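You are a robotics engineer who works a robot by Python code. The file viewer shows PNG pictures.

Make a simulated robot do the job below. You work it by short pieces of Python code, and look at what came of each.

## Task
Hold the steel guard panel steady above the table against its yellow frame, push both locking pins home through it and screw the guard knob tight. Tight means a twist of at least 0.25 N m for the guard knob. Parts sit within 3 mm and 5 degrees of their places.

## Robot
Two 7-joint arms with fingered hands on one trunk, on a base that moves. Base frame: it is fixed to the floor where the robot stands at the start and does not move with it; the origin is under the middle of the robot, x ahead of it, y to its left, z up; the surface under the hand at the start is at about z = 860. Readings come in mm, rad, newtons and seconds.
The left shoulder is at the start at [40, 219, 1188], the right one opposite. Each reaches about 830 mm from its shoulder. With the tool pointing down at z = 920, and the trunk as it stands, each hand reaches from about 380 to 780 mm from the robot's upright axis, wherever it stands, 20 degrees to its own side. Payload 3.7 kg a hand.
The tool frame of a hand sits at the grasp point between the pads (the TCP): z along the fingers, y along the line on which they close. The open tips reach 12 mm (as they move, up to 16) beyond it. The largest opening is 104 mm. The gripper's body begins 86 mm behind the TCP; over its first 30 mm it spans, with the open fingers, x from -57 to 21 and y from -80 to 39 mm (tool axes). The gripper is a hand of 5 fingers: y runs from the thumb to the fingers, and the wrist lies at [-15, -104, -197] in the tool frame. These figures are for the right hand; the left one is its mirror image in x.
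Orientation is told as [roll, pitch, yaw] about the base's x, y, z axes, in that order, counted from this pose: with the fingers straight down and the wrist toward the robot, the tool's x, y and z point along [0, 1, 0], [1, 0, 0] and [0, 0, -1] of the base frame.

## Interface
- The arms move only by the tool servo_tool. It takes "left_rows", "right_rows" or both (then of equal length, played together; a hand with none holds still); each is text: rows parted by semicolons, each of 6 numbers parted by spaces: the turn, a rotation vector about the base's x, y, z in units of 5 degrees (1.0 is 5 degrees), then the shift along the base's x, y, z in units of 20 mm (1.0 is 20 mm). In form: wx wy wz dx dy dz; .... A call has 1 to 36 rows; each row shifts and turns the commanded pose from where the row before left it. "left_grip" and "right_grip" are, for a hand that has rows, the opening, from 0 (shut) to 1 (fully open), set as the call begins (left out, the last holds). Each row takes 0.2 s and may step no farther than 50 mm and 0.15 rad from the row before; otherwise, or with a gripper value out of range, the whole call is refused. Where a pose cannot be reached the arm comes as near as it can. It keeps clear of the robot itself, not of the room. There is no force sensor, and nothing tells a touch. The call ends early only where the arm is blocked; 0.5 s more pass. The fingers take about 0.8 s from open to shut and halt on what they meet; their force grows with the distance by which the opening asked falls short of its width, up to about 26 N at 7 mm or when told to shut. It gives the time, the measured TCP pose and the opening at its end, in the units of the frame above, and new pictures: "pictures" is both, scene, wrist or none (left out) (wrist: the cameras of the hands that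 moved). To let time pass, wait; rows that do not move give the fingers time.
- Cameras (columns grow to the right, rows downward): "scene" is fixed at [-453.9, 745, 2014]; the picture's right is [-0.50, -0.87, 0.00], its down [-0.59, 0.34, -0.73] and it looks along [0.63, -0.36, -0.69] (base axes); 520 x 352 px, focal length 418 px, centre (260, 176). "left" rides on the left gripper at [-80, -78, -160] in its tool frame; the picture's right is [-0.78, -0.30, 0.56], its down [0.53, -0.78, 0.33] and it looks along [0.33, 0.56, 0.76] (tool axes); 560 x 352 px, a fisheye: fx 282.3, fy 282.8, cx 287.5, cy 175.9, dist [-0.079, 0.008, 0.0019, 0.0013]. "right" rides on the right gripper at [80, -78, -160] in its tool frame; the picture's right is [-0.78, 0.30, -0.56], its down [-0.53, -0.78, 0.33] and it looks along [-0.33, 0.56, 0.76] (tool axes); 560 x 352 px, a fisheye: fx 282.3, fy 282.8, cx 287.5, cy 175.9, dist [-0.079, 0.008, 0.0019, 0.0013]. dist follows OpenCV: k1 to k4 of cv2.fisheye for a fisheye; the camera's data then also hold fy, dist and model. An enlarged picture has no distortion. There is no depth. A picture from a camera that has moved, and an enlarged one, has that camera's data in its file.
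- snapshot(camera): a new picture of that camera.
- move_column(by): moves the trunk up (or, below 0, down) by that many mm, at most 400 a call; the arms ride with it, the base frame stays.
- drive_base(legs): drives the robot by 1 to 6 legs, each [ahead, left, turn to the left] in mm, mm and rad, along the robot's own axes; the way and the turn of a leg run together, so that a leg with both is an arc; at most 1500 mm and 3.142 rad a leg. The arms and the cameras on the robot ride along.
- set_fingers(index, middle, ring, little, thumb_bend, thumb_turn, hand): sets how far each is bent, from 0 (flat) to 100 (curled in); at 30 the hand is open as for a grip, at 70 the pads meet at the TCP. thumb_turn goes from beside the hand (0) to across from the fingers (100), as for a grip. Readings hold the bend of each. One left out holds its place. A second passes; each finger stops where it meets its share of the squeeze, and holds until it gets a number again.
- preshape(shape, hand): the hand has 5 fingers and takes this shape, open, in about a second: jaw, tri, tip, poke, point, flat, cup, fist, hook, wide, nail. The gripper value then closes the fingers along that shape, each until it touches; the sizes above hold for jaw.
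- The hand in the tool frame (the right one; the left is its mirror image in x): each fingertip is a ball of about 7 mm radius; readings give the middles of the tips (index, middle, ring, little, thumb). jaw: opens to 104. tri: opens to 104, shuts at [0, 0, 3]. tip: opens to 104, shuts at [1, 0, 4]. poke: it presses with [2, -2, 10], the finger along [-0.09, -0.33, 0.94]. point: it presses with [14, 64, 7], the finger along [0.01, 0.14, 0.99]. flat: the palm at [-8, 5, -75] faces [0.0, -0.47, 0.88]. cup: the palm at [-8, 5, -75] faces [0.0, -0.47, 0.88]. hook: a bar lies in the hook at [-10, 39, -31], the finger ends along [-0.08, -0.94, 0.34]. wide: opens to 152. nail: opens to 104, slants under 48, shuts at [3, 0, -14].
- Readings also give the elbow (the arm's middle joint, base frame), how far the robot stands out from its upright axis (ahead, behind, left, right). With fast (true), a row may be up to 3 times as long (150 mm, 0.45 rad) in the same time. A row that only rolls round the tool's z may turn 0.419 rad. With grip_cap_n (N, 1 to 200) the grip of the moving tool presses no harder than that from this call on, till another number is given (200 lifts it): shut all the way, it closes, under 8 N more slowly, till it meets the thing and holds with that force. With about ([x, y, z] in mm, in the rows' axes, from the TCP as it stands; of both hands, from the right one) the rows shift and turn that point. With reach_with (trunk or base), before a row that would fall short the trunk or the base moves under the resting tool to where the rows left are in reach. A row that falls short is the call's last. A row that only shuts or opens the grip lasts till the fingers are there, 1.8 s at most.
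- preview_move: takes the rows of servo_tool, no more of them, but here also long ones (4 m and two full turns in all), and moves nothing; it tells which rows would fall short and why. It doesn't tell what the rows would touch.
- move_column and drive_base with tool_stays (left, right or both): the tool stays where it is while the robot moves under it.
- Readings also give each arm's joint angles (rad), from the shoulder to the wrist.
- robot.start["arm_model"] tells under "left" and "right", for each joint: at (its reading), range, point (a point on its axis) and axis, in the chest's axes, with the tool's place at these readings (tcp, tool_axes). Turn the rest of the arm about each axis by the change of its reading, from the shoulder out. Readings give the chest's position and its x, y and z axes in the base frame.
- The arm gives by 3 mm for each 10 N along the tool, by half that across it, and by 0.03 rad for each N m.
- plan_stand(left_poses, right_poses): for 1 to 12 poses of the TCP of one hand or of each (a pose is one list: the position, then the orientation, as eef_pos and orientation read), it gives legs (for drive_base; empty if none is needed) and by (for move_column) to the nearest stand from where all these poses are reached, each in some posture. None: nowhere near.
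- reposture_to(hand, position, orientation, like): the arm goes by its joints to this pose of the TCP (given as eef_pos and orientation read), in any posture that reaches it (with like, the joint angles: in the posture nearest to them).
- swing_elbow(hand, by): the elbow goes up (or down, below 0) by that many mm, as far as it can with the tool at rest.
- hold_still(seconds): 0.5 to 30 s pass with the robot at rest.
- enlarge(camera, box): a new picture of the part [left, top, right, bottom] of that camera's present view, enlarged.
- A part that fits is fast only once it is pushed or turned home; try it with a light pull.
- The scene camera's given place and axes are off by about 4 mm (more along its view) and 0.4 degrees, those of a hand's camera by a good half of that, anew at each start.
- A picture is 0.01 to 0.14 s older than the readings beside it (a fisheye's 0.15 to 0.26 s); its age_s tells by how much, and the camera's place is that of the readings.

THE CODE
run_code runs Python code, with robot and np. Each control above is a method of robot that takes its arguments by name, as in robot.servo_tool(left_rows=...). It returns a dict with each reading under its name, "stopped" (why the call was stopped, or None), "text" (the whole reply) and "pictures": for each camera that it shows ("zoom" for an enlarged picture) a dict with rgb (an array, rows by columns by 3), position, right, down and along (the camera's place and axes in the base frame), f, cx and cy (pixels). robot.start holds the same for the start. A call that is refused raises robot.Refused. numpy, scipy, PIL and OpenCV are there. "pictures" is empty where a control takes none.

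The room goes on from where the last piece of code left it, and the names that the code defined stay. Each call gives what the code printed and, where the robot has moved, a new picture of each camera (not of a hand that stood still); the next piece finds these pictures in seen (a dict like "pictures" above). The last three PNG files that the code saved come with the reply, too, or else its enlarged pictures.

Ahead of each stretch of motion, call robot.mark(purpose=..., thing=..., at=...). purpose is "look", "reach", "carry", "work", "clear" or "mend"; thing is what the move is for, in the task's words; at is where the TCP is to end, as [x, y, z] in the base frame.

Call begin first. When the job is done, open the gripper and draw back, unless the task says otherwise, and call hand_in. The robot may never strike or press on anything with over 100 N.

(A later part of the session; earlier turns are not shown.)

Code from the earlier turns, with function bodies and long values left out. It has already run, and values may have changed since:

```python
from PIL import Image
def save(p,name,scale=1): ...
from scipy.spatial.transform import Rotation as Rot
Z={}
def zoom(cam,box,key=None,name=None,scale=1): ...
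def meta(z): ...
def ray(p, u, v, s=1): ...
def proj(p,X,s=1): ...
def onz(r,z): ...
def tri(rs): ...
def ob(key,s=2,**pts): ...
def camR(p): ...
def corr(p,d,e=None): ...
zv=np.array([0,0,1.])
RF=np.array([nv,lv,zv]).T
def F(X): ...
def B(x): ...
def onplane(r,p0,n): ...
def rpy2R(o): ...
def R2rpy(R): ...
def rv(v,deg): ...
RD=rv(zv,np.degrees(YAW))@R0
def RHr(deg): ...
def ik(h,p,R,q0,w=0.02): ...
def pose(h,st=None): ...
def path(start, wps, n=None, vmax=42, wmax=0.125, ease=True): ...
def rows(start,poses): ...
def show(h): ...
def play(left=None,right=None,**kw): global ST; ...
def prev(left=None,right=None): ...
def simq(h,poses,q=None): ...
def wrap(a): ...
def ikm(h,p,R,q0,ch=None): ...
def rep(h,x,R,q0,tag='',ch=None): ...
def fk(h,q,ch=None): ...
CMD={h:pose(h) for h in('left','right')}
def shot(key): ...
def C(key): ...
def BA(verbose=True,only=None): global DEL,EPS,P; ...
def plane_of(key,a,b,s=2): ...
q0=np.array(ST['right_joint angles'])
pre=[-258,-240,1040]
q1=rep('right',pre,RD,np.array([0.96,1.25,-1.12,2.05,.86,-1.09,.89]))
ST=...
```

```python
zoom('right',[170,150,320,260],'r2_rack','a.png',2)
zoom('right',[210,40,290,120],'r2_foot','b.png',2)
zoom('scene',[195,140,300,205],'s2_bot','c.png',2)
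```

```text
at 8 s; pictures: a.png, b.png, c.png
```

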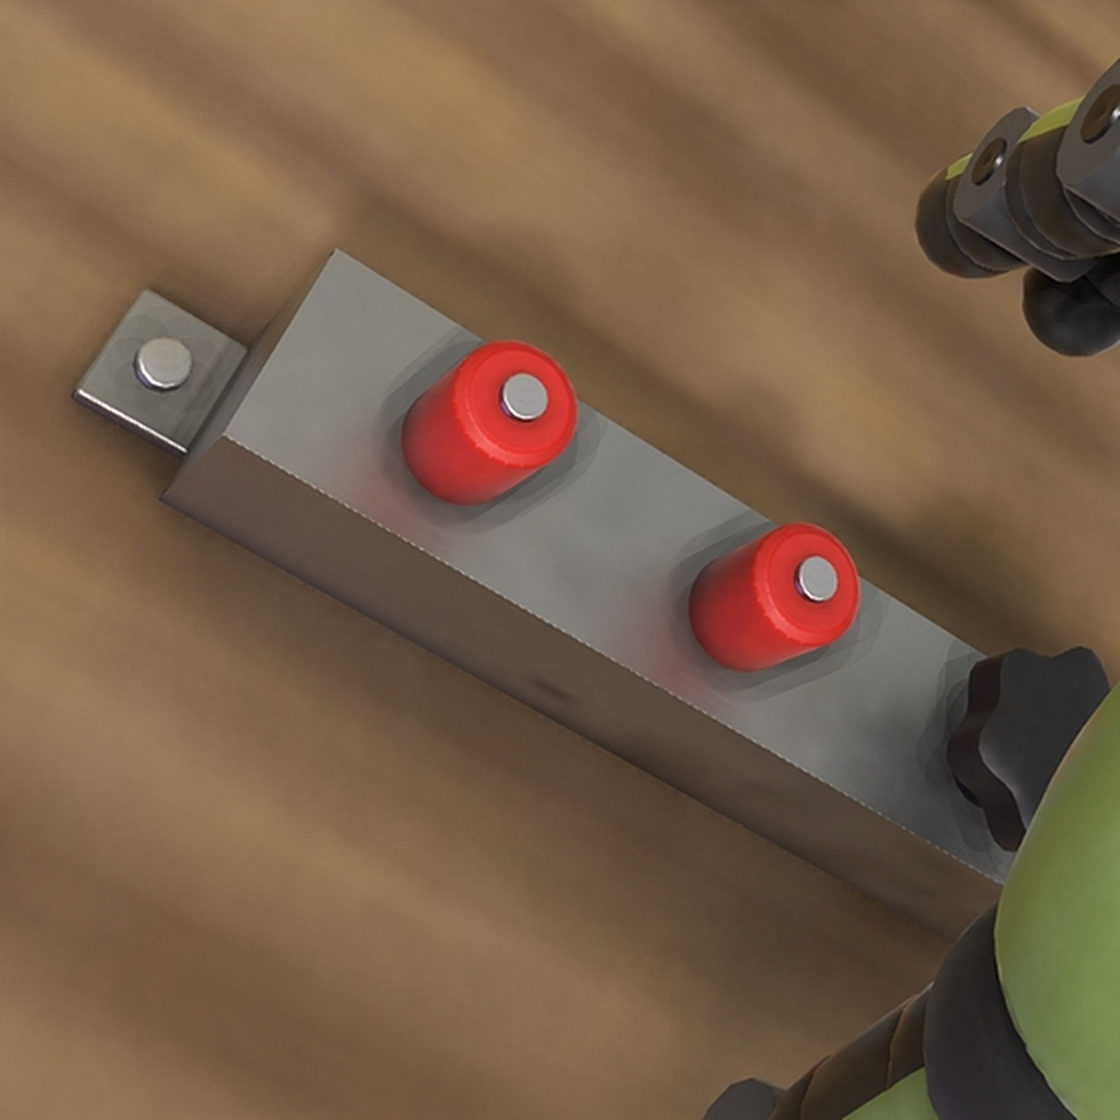

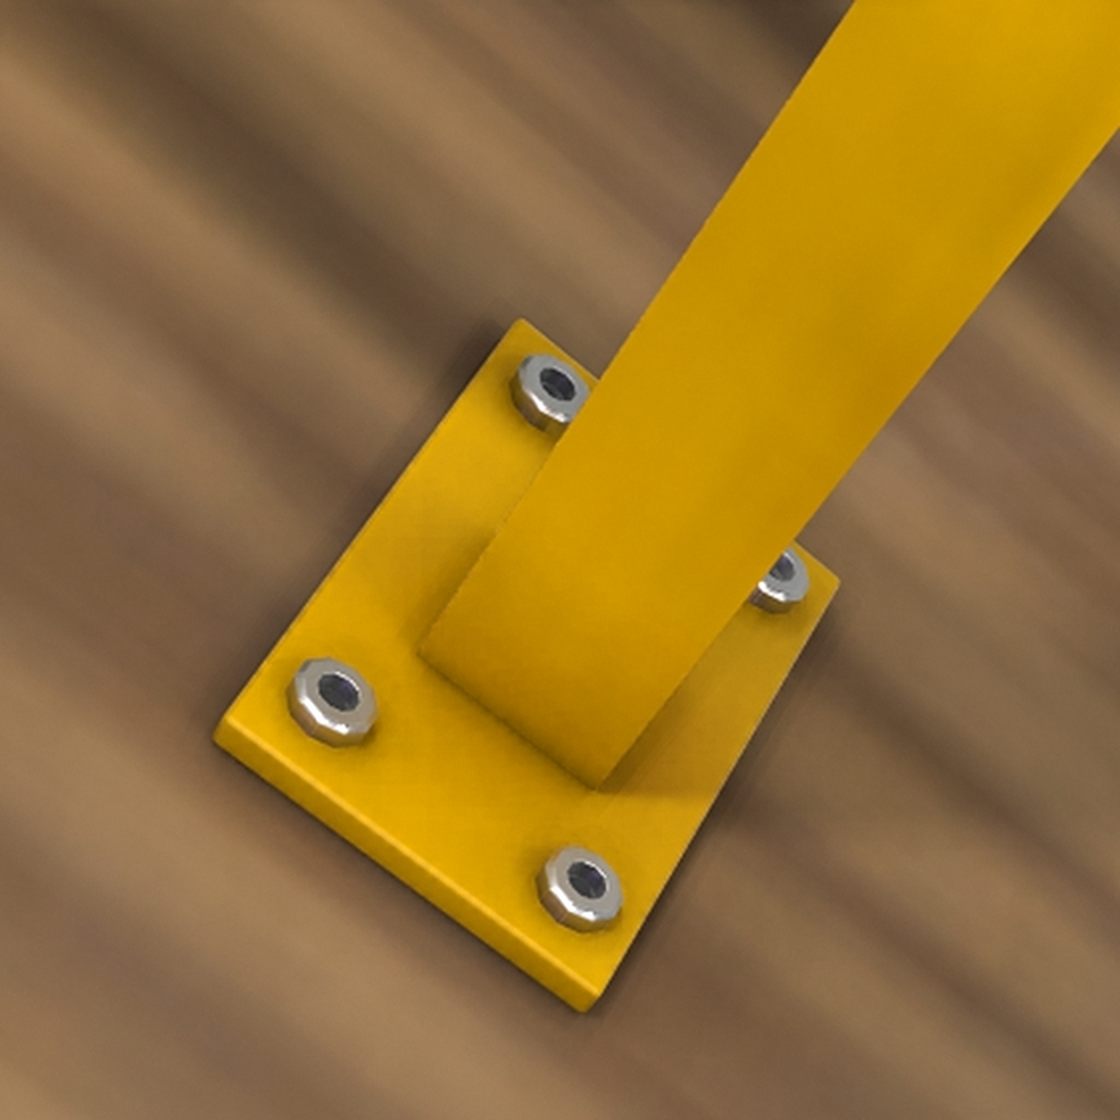

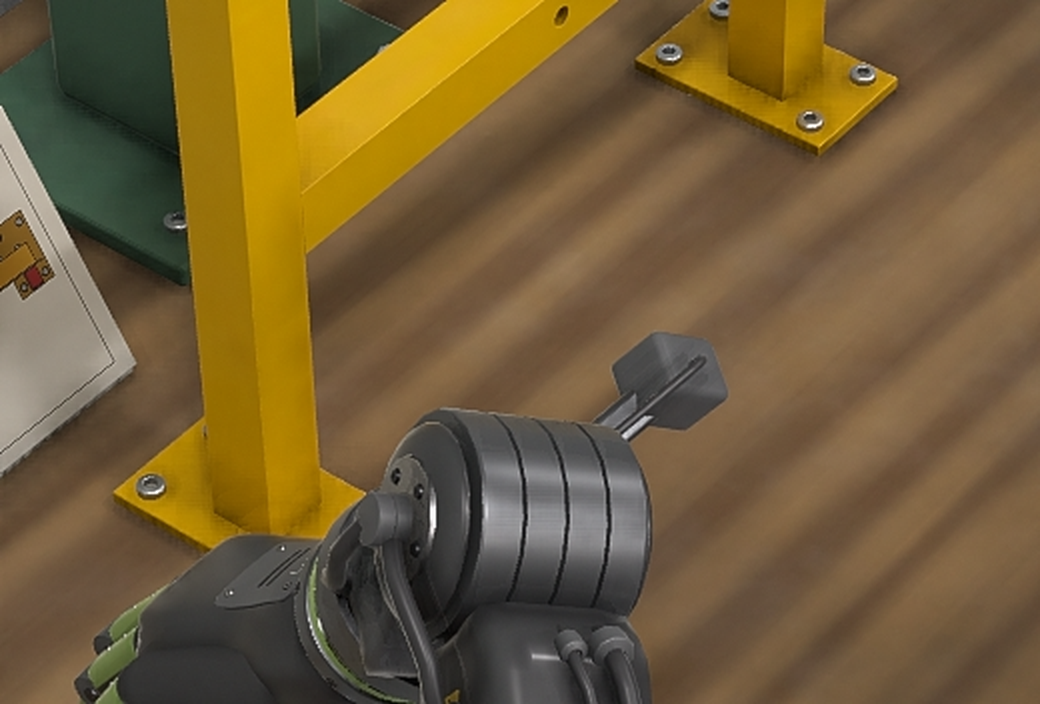

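```python
ob('r2_rack',pin1=(524.5,396),pin2=(817.5,577.5),rb=(165,361),rk1=(224,435),rk2=(336,249))
ob('r2_foot',bRfl=(338,692),bRfr=(586,880),bRbl=(557,382))
ob('s2_bot',bRfl=(810,118),bRfr=(863,72),bRbl=(668,52),bLbl=(150,484),hK=(561,16))
BA()
for nm,a_,b_ in (('top',(497,340),(540,458)),):
    pass
c2=C('r2_rack')
def radius_from_edge(cam,uv,p0,ax,s=2):
    o,d=ray(cam,*uv,s); n=np.cross(d,ax); n/=np.linalg.norm(n); return (o-p0)@n
print([radius_from_edge(c2,uv,P['pin1'],zv) for uv in [(450,369),(525,474)]])
print([radius_from_edge(c2,uv,P['pin2'],zv) for uv in [(740,548),(795,653)]])
for uv in [(604,104),(703,211),(650,140)]: pass
kz=P['knob'][2]
for uv in [(923,433),(982,474),(987,549),(931,588),(864,553),(857,468)]: print(F(onz(ray(C('r_rack'),*uv,2),kz))-F(P['knob']))
```

```text
[[-1.65  1.76  6.01  0.28 -0.27 -0.35]
 [-0.46  0.55 -1.36  0.2   0.09  0.01]
 [-1.35 -0.05 -0.66  0.08 -0.08 -0.05]]
l [-0.06  0.26  0.43] [ 0.04 -0.03  0.02]
l [-0.08 -0.25 -0.38] [-0.03  0.04 -0.03]
r [ 0.19  0.41 -0.66] [0.08 0.01 0.01]
r [-0.02  0.    0.48] [-0.01 -0.06  0.03]
r [-0.04 -0.43  0.09] [-0.05  0.02 -0.02]
rms 0.3267266785708228 [('r_frame', 'tip', array([-0.8,  1.3])), ('r_panel', 'topRj', array([ 0.3, -1.3]))]
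bLbl [ 57.02 191.41 870.19]
bLbr [ 60.71 152.91 864.85]
bLfl [-19.21 191.33 869.99]
bLfr [-18.78 151.35 869.73]
bRbl [  57.12 -149.01  870.99]
bRfl [ -19.21 -149.11  870.76]
bRfr [ -19.07 -189.29  870.68]
hK [  -1.47    1.07 1011.67]
hR [  -2.66 -168.46 1232.83]
knob [-191.61 -339.01  925.34]
labBR [-112.31  376.24  883.18]
labTR [-72.57 376.25 883.42]
pTR [-32.07 256.45 882.76]
phR [-61.11 281.04 882.51]
pin1 [-191.56 -219.33  928.54]
pin2 [-191.38 -279.44  928.47]
rb [-191.37 -172.14  868.12]
rk1 [-211.71 -184.52  901.17]
rk2 [-171.8  -184.38  901.09]
rk3 [-210.72 -375.85  898.82]
tip [  98.5     1.22 1113.19]
topRR [  -2.89 -183.27 1281.98]
topRj [  -1.97 -154.1  1281.43]
[np.float64(-11.28630780626027), np.float64(10.267062154194722)]
[np.float64(-10.738436747772377), np.float64(10.389621109230244)]
[20.13  0.24 -0.  ]
[ 11.72 -16.65   0.  ]
[ -7.66 -18.02   0.  ]
[-19.31  -2.26   0.  ]
[-12.62  16.07   0.  ]
[ 8.5  18.36  0.  ]
at 8 s; pictures: none, as the robot has not moved
```

```python
robot.mark(purpose='reach',thing='steel guard panel handle and first locking pin',at=B([-172,452,922.5]).round().tolist())
Lp=path(CMD['left'],[(B([-171,435,962]),RD),(B([-172,452,922.5]),RD)],n=8)
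Rp=path(CMD['right'],[(B([-196,-222,972]),RD),(B([-191.4,-220,919]),RD)],n=8)
prev(left=Lp,right=Rp)
play(left=Lp,right=Rp,left_grip=0.42,right_grip=0.42)
print(ST['left_fingertips'],ST['right_fingertips'])
zoom('left',[240,140,380,280],'l3','a.png',2)
zoom('right',[190,140,330,280],'r3','b.png',2)
zoom('scene',[175,222,240,287],'s3','c.png',2)
```

```text
every row is in reach
left fingertips at the last pose, as now bent (base frame): [[396.0, 503.0, 921.0], [390.0, 519.0, 920.0], [384.0, 535.0, 924.0], [375.0, 547.0, 943.0], [286.0, 462.0, 922.0]]
right fingertips at the last pose, as now bent (base frame): [[639.0, -108.0, 916.0], [647.0, -123.0, 915.0], [592.0, -164.0, 972.0], [595.0, -175.0, 976.0], [534.0, -162.0, 917.0]]
left F [-172.37  451.16  925.2 ] err [-0.37 -0.84  2.7 ] rot err deg [-0.06  0.   -0.11] open 42.6 q [0.62, 1.129, -0.574, 1.85, 0.932, -1.185, 0.536] elbow [-540.89  588.54 1076.1 ]
right F [-191.35 -219.72  921.2 ] err [0.05 0.28 2.2 ] rot err deg [ 0.    0.11 -0.05] open 44.0 q [1.11, 1.21, -1.248, 1.993, 0.894, -1.086, 0.89] elbow [-524.48 -420.89 1130.8 ]
stopped None clock 10.8 chest [18.7, -48.4, 1185.6]
[[-6.1, 29.0, 4.0], [10.9, 28.6, 4.1], [27.3, 29.1, -0.3], [43.4, 31.7, -12.5], [0.0, -30.4, 3.1]] [[9.4, 29.3, 4.5], [-7.6, 28.2, 3.6], [-24.7, -7.0, -55.8], [-36.8, -9.3, -61.7], [-0.5, -30.4, 3.1]]
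at 11 s; pictures: scene, right, left, a.png, b.png, c.png
```

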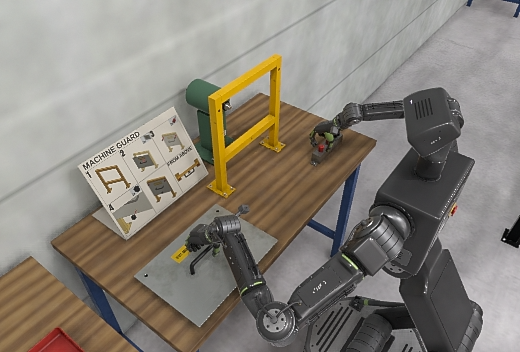

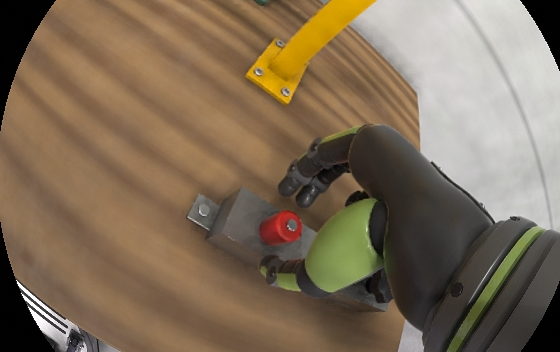

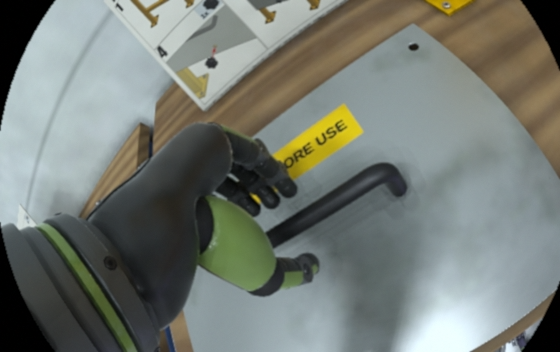

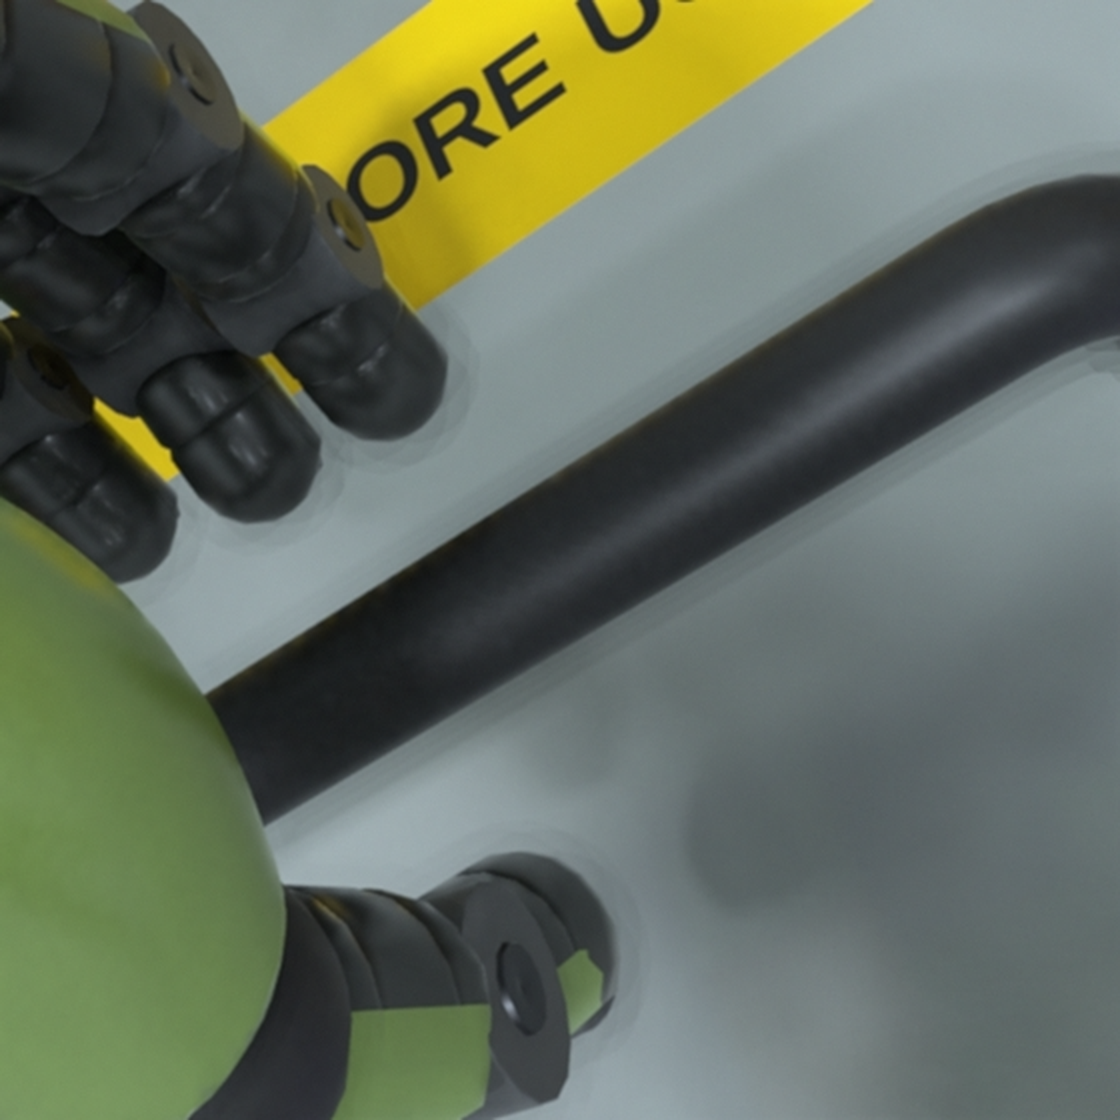

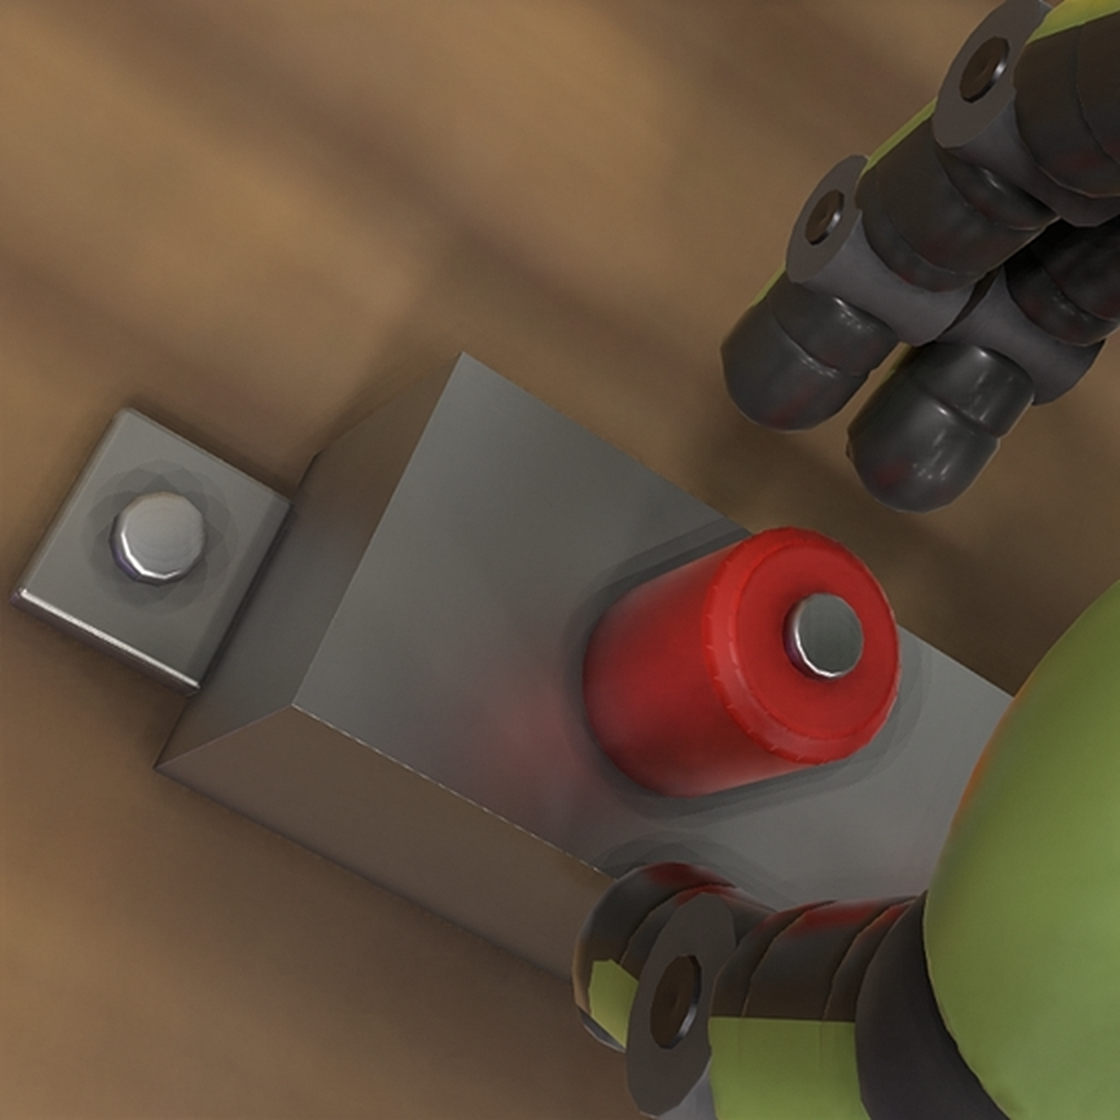

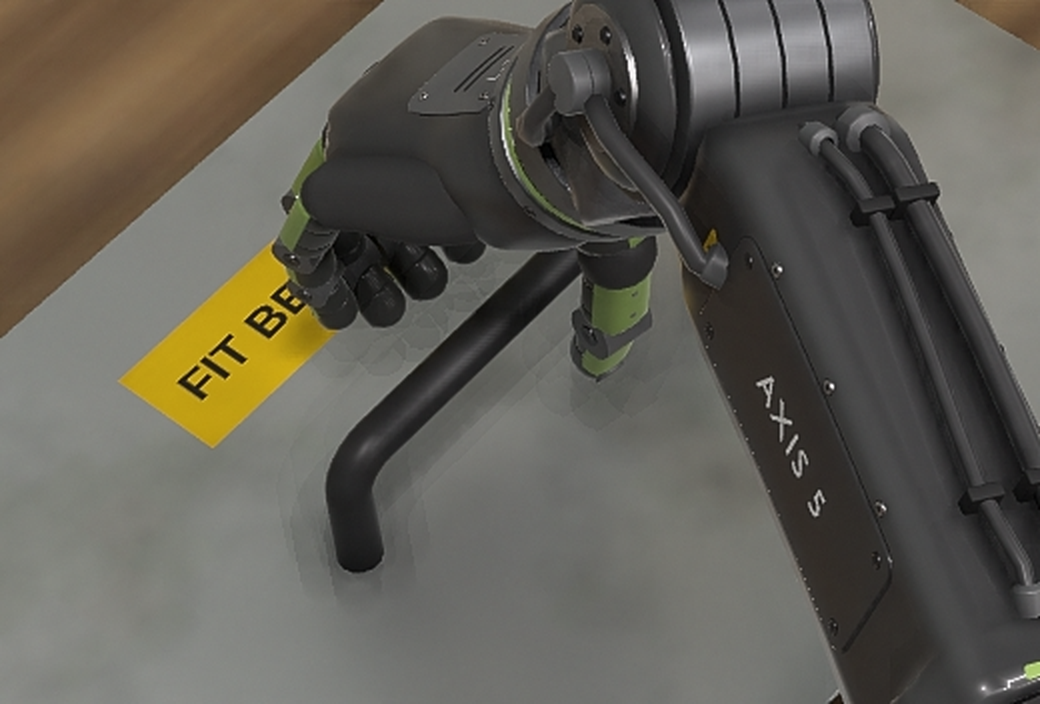

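```python
from PIL import ImageDraw
def overlay(key,pts,name,s=2,cam=None):
    cam=cam or C(key); im=Image.fromarray(Z[key]['rgb']); im=im.resize((im.width*s,im.height*s),Image.LANCZOS); d=ImageDraw.Draw(im)
    for X,r in pts:
        u,v=proj(cam,X,s); rr=r*cam['f']*s/((X-cam['position'])@cam['along'])
        d.ellipse([u-rr,v-rr,u+rr,v+rr],outline=(0,255,255)); d.line([u-5,v,u+5,v],fill=(0,255,255)); d.line([u,v-5,u,v+5],fill=(0,255,255))
    im.save(name)
def tips(h): p,R=pose(h); return [p+R@np.array(t) for t in ST[h+'_fingertips']]
zoom('left',[300,10,470,200],'l3b')
ob('r3',pin1=(828,635),rb=(161,533),rk1=(294,705),rk2=(463,352))
BA(only=['pin1','rk1','hR','hK','labBR'])
overlay('l3',[(t,7) for t in tips('left')]+[(B([-172,l,927.5]),7) for l in (450,420)],'a.png')
overlay('r3',[(t,7) for t in tips('right')]+[(P['pin1'],4)],'b.png')
overlay('s3',[(t,7) for t in tips('left')],'c.png')
```

```text
[[-1.74  0.69  6.3   0.22 -0.26 -0.4 ]
 [-0.37  1.02 -1.46  0.16  0.09  0.01]
 [-0.98 -0.07 -0.3   0.06 -0.18 -0.08]]
l [-0.06  0.31  0.46] [ 0.05 -0.03  0.02]
l [-0.11 -0.3  -0.41] [-0.04  0.04 -0.03]
r [ 0.19  0.44 -0.79] [0.07 0.02 0.01]
r [-0.07  0.01  0.48] [-0.   -0.05  0.02]
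r [-0.28 -0.31  0.09] [-0.02  0.04 -0.02]
r [ 0.32 -0.13  0.05] [-0.02 -0.03  0.  ]
rms 0.32176511606548325 [('r_frame', 'tip', array([-0.8,  1.4])), ('r_panel', 'topRj', array([ 0.3, -1.3]))]
hK [  -1.82    1.41 1011.25]
hR [  -2.47 -168.44 1232.09]
labBR [-113.03  376.52  883.23]
pin1 [-191.95 -218.92  928.43]
rk1 [-212.06 -184.07  901.07]
at 11 s; pictures: a.png, b.png, c.png
```

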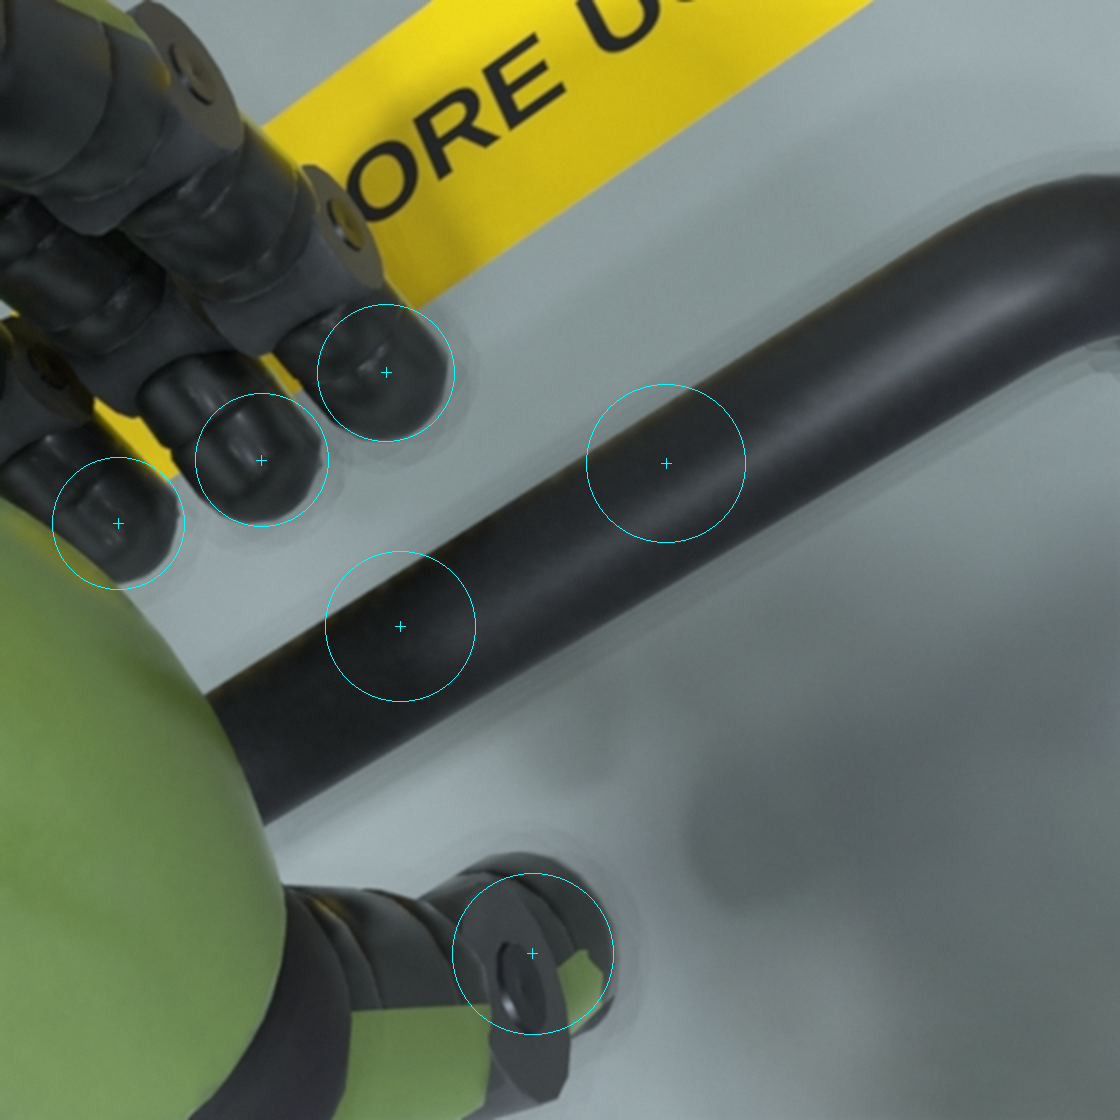

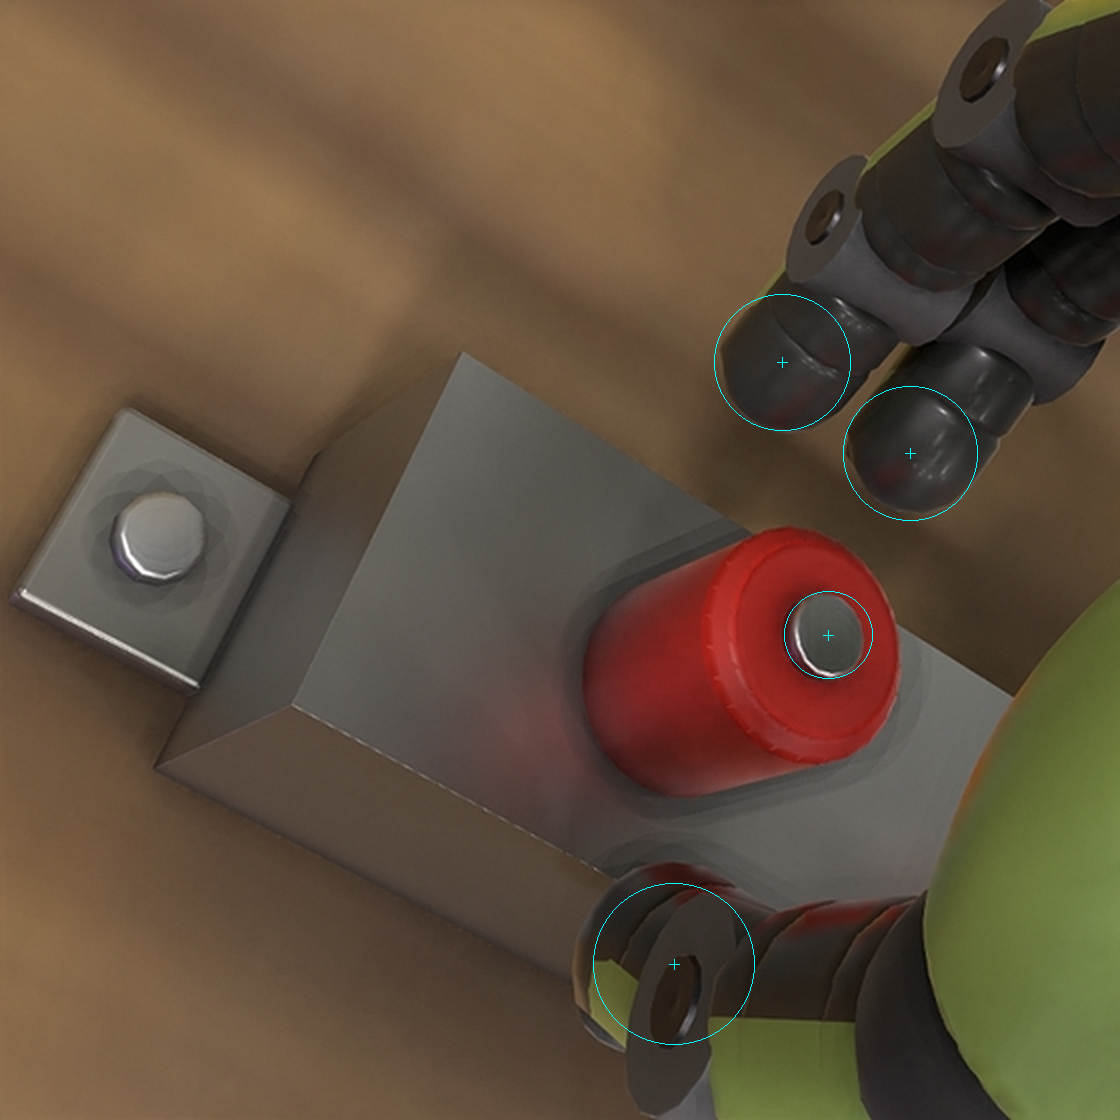

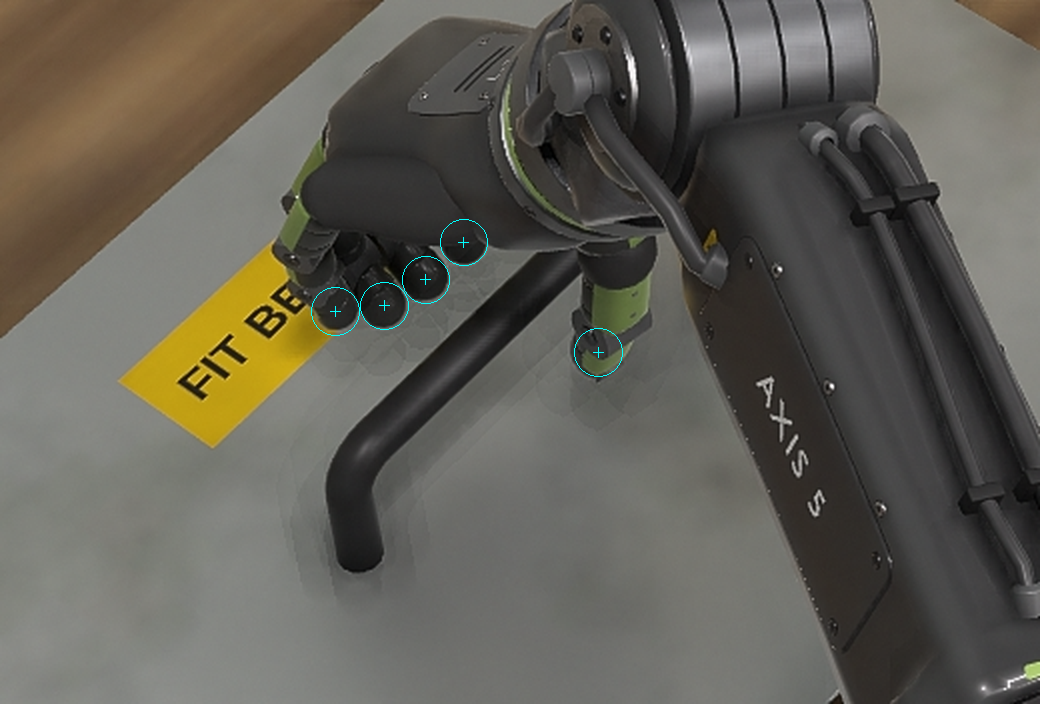

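```python
def shifted(h,d,w=(0,0,0)):
    p,R=CMD[h]; return (p+RF@np.array(d,float),Rot.from_rotvec(RF@np.radians(np.array(w,float))).as_matrix()@R)
l1=shifted('left',[-.7,.8,-3]); r1=shifted('right',[-.4,.6,-1.5])
play(left=[l1]*5,right=[r1]*5,left_grip=0,right_grip=0)
print(ST['left_fingertips'],ST['left_bend'],ST['right_fingertips'],ST['right_bend'])
zoom('left',[240,140,380,280],'l4','a.png',2)
zoom('right',[190,140,330,280],'r4','b.png',2)
zoom('left',[320,20,440,160],'l4b','c.png',2)
```

```text
left F [-172.38  451.38  920.6 ] err [ 0.32 -1.42  1.1 ] rot err deg [-0.06  0.   -0.23] open 5.4 q [0.613, 1.129, -0.576, 1.848, 0.929, -1.176, 0.536] elbow [-543.13  592.44 1078.2 ]
right F [-191.7  -218.26  918.6 ] err [0.1  1.14 1.1 ] rot err deg [ 0.    0.11 -0.05] open 13.5 q [1.105, 1.21, -1.25, 1.993, 0.888, -1.082, 0.894] elbow [-524.35 -420.84 1132.1 ]
stopped None clock 12.3 chest [19.1, -48.2, 1185.6]
[[-6.4, 9.6, 5.0], [11.2, 10.4, 4.4], [27.7, 12.0, 0.8], [42.0, 11.0, -12.2], [-0.7, -14.0, 4.0]] [67.0, 67.0, 67.0, 69.0, 66.0, 100.0] [[9.2, 12.5, 4.4], [-9.0, 12.4, 3.8], [-24.7, -7.0, -55.8], [-37.0, -8.2, -62.2], [-0.5, -17.6, 2.5]] [65.0, 66.0, 95.0, 96.0, 64.0, 100.0]
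at 12 s; pictures: scene, right, left, a.png, b.png, c.png
```

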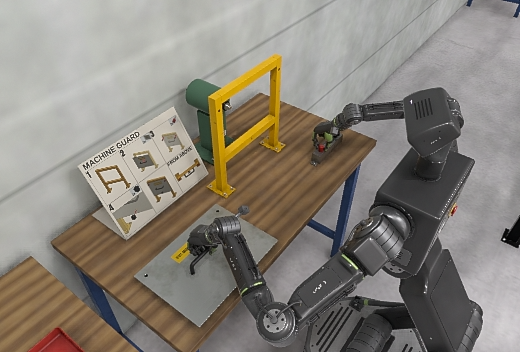

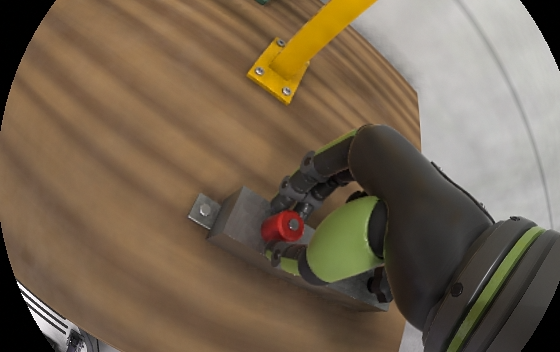

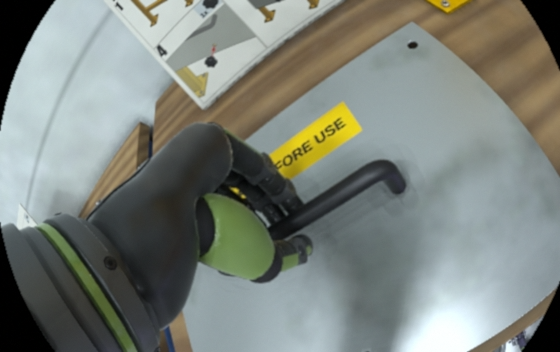

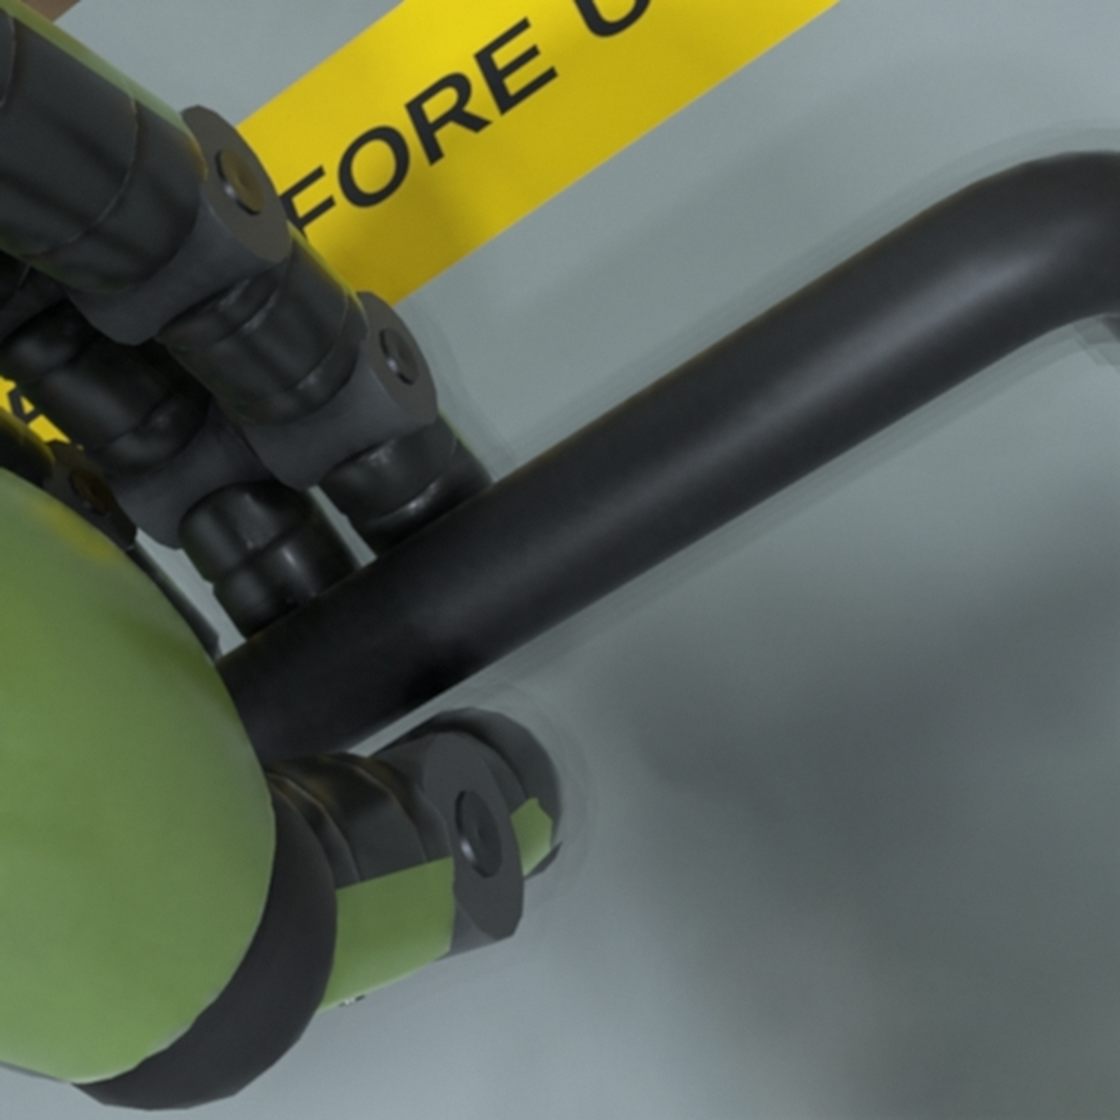

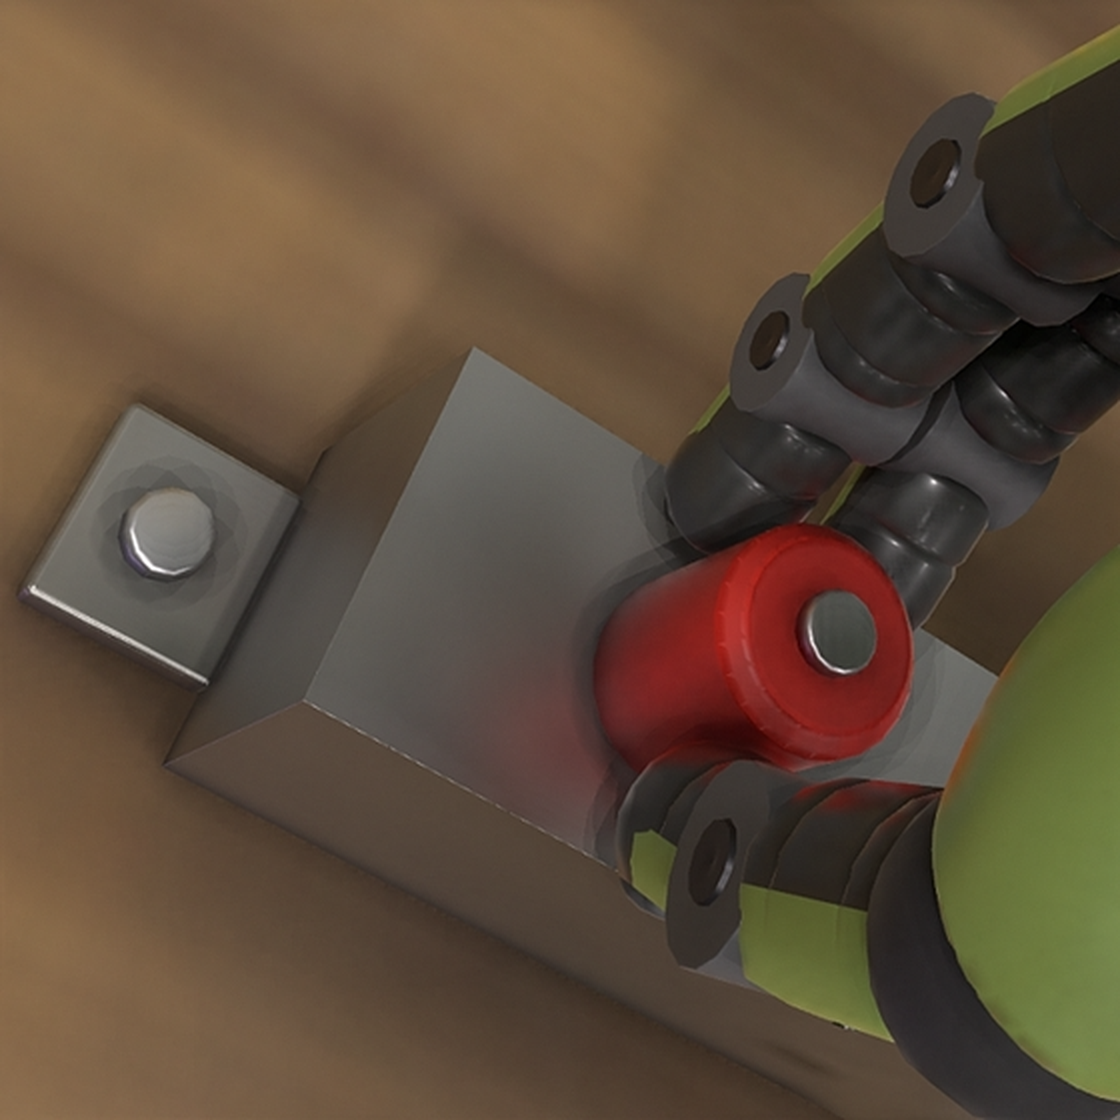

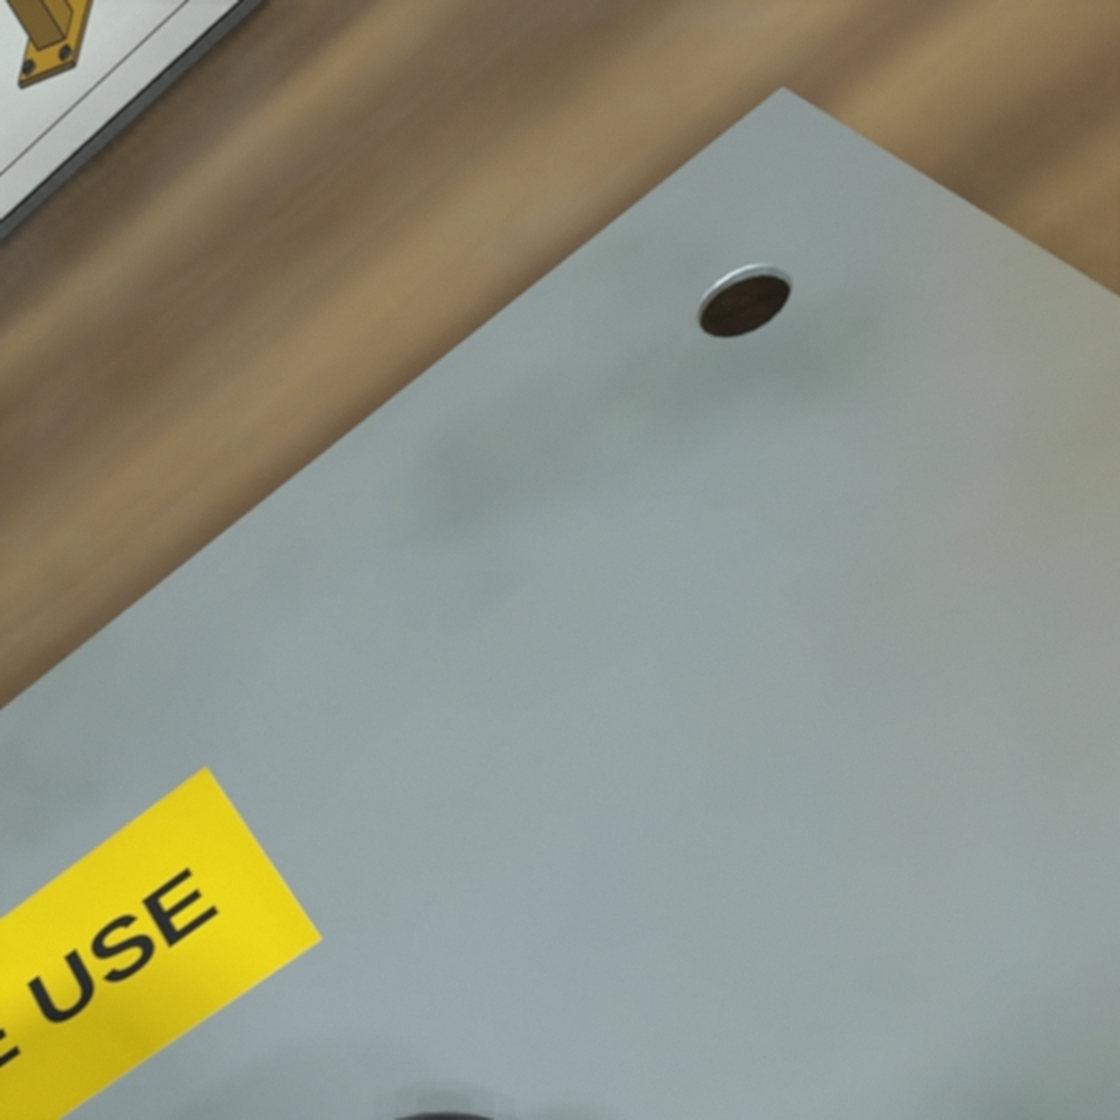

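```python
ob('l4b',pTR=(783,86),phR=(744.5,300),labTR=(206,766),labBR=(323,938))
ob('r4',pin1=(841,631),rb=(172,530),rk1=(305,701),rk2=(475,347))
GL0=pose('left'); GR0=pose('right')
robot.mark(purpose='carry',thing='steel guard panel and first locking pin',at=B([-48,0,1121]).round().tolist())
dz=np.cumsum([3,6,10,14,17,17,13])
play(left=[shifted('left',[0,0,z]) for z in dz],right=[shifted('right',[0,0,z]) for z in dz])
print(ST['left_fingertips'],ST['left_bend'],ST['right_fingertips'],ST['right_bend'])
zoom('left',[240,140,380,280],'l5','a.png',2)
zoom('right',[220,170,320,270],'r5','b.png',2)
zoom('left',[320,20,440,160],'l5b','c.png',2)
```

```text
left F [-173.98  451.2  1000.9 ] err [-1.28 -1.6   1.4 ] rot err deg [ 0.17  0.23 -0.4 ] open 3.0 q [0.789, 1.134, -0.525, 1.881, 1.038, -1.388, 0.506] elbow [-524.53  588.35 1095.5 ]
right F [-191.87 -218.4   998.2 ] err [-0.07  1.    0.7 ] rot err deg [-0.11  0.11 -0.05] open 12.3 q [1.244, 1.225, -1.145, 2.026, 1.066, -1.26, 0.81] elbow [-522.24 -424.03 1152.5 ]
stopped None clock 14.9 chest [18.8, -45.5, 1185.1]
[[-8.8, 7.6, 3.7], [10.6, 9.1, 4.5], [27.5, 10.4, -0.1], [42.1, 5.3, -13.4], [-2.0, -11.3, 3.1]] [69.0, 68.0, 68.0, 71.0, 67.0, 100.0] [[8.4, 13.7, 3.4], [-10.0, 12.7, 4.3], [-24.9, -4.9, -65.7], [-36.8, -5.2, -70.2], [0.4, -14.9, 3.0]] [65.0, 66.0, 100.0, 100.0, 64.0, 100.0]
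at 15 s; pictures: scene, right, left, a.png, b.png, c.png
```

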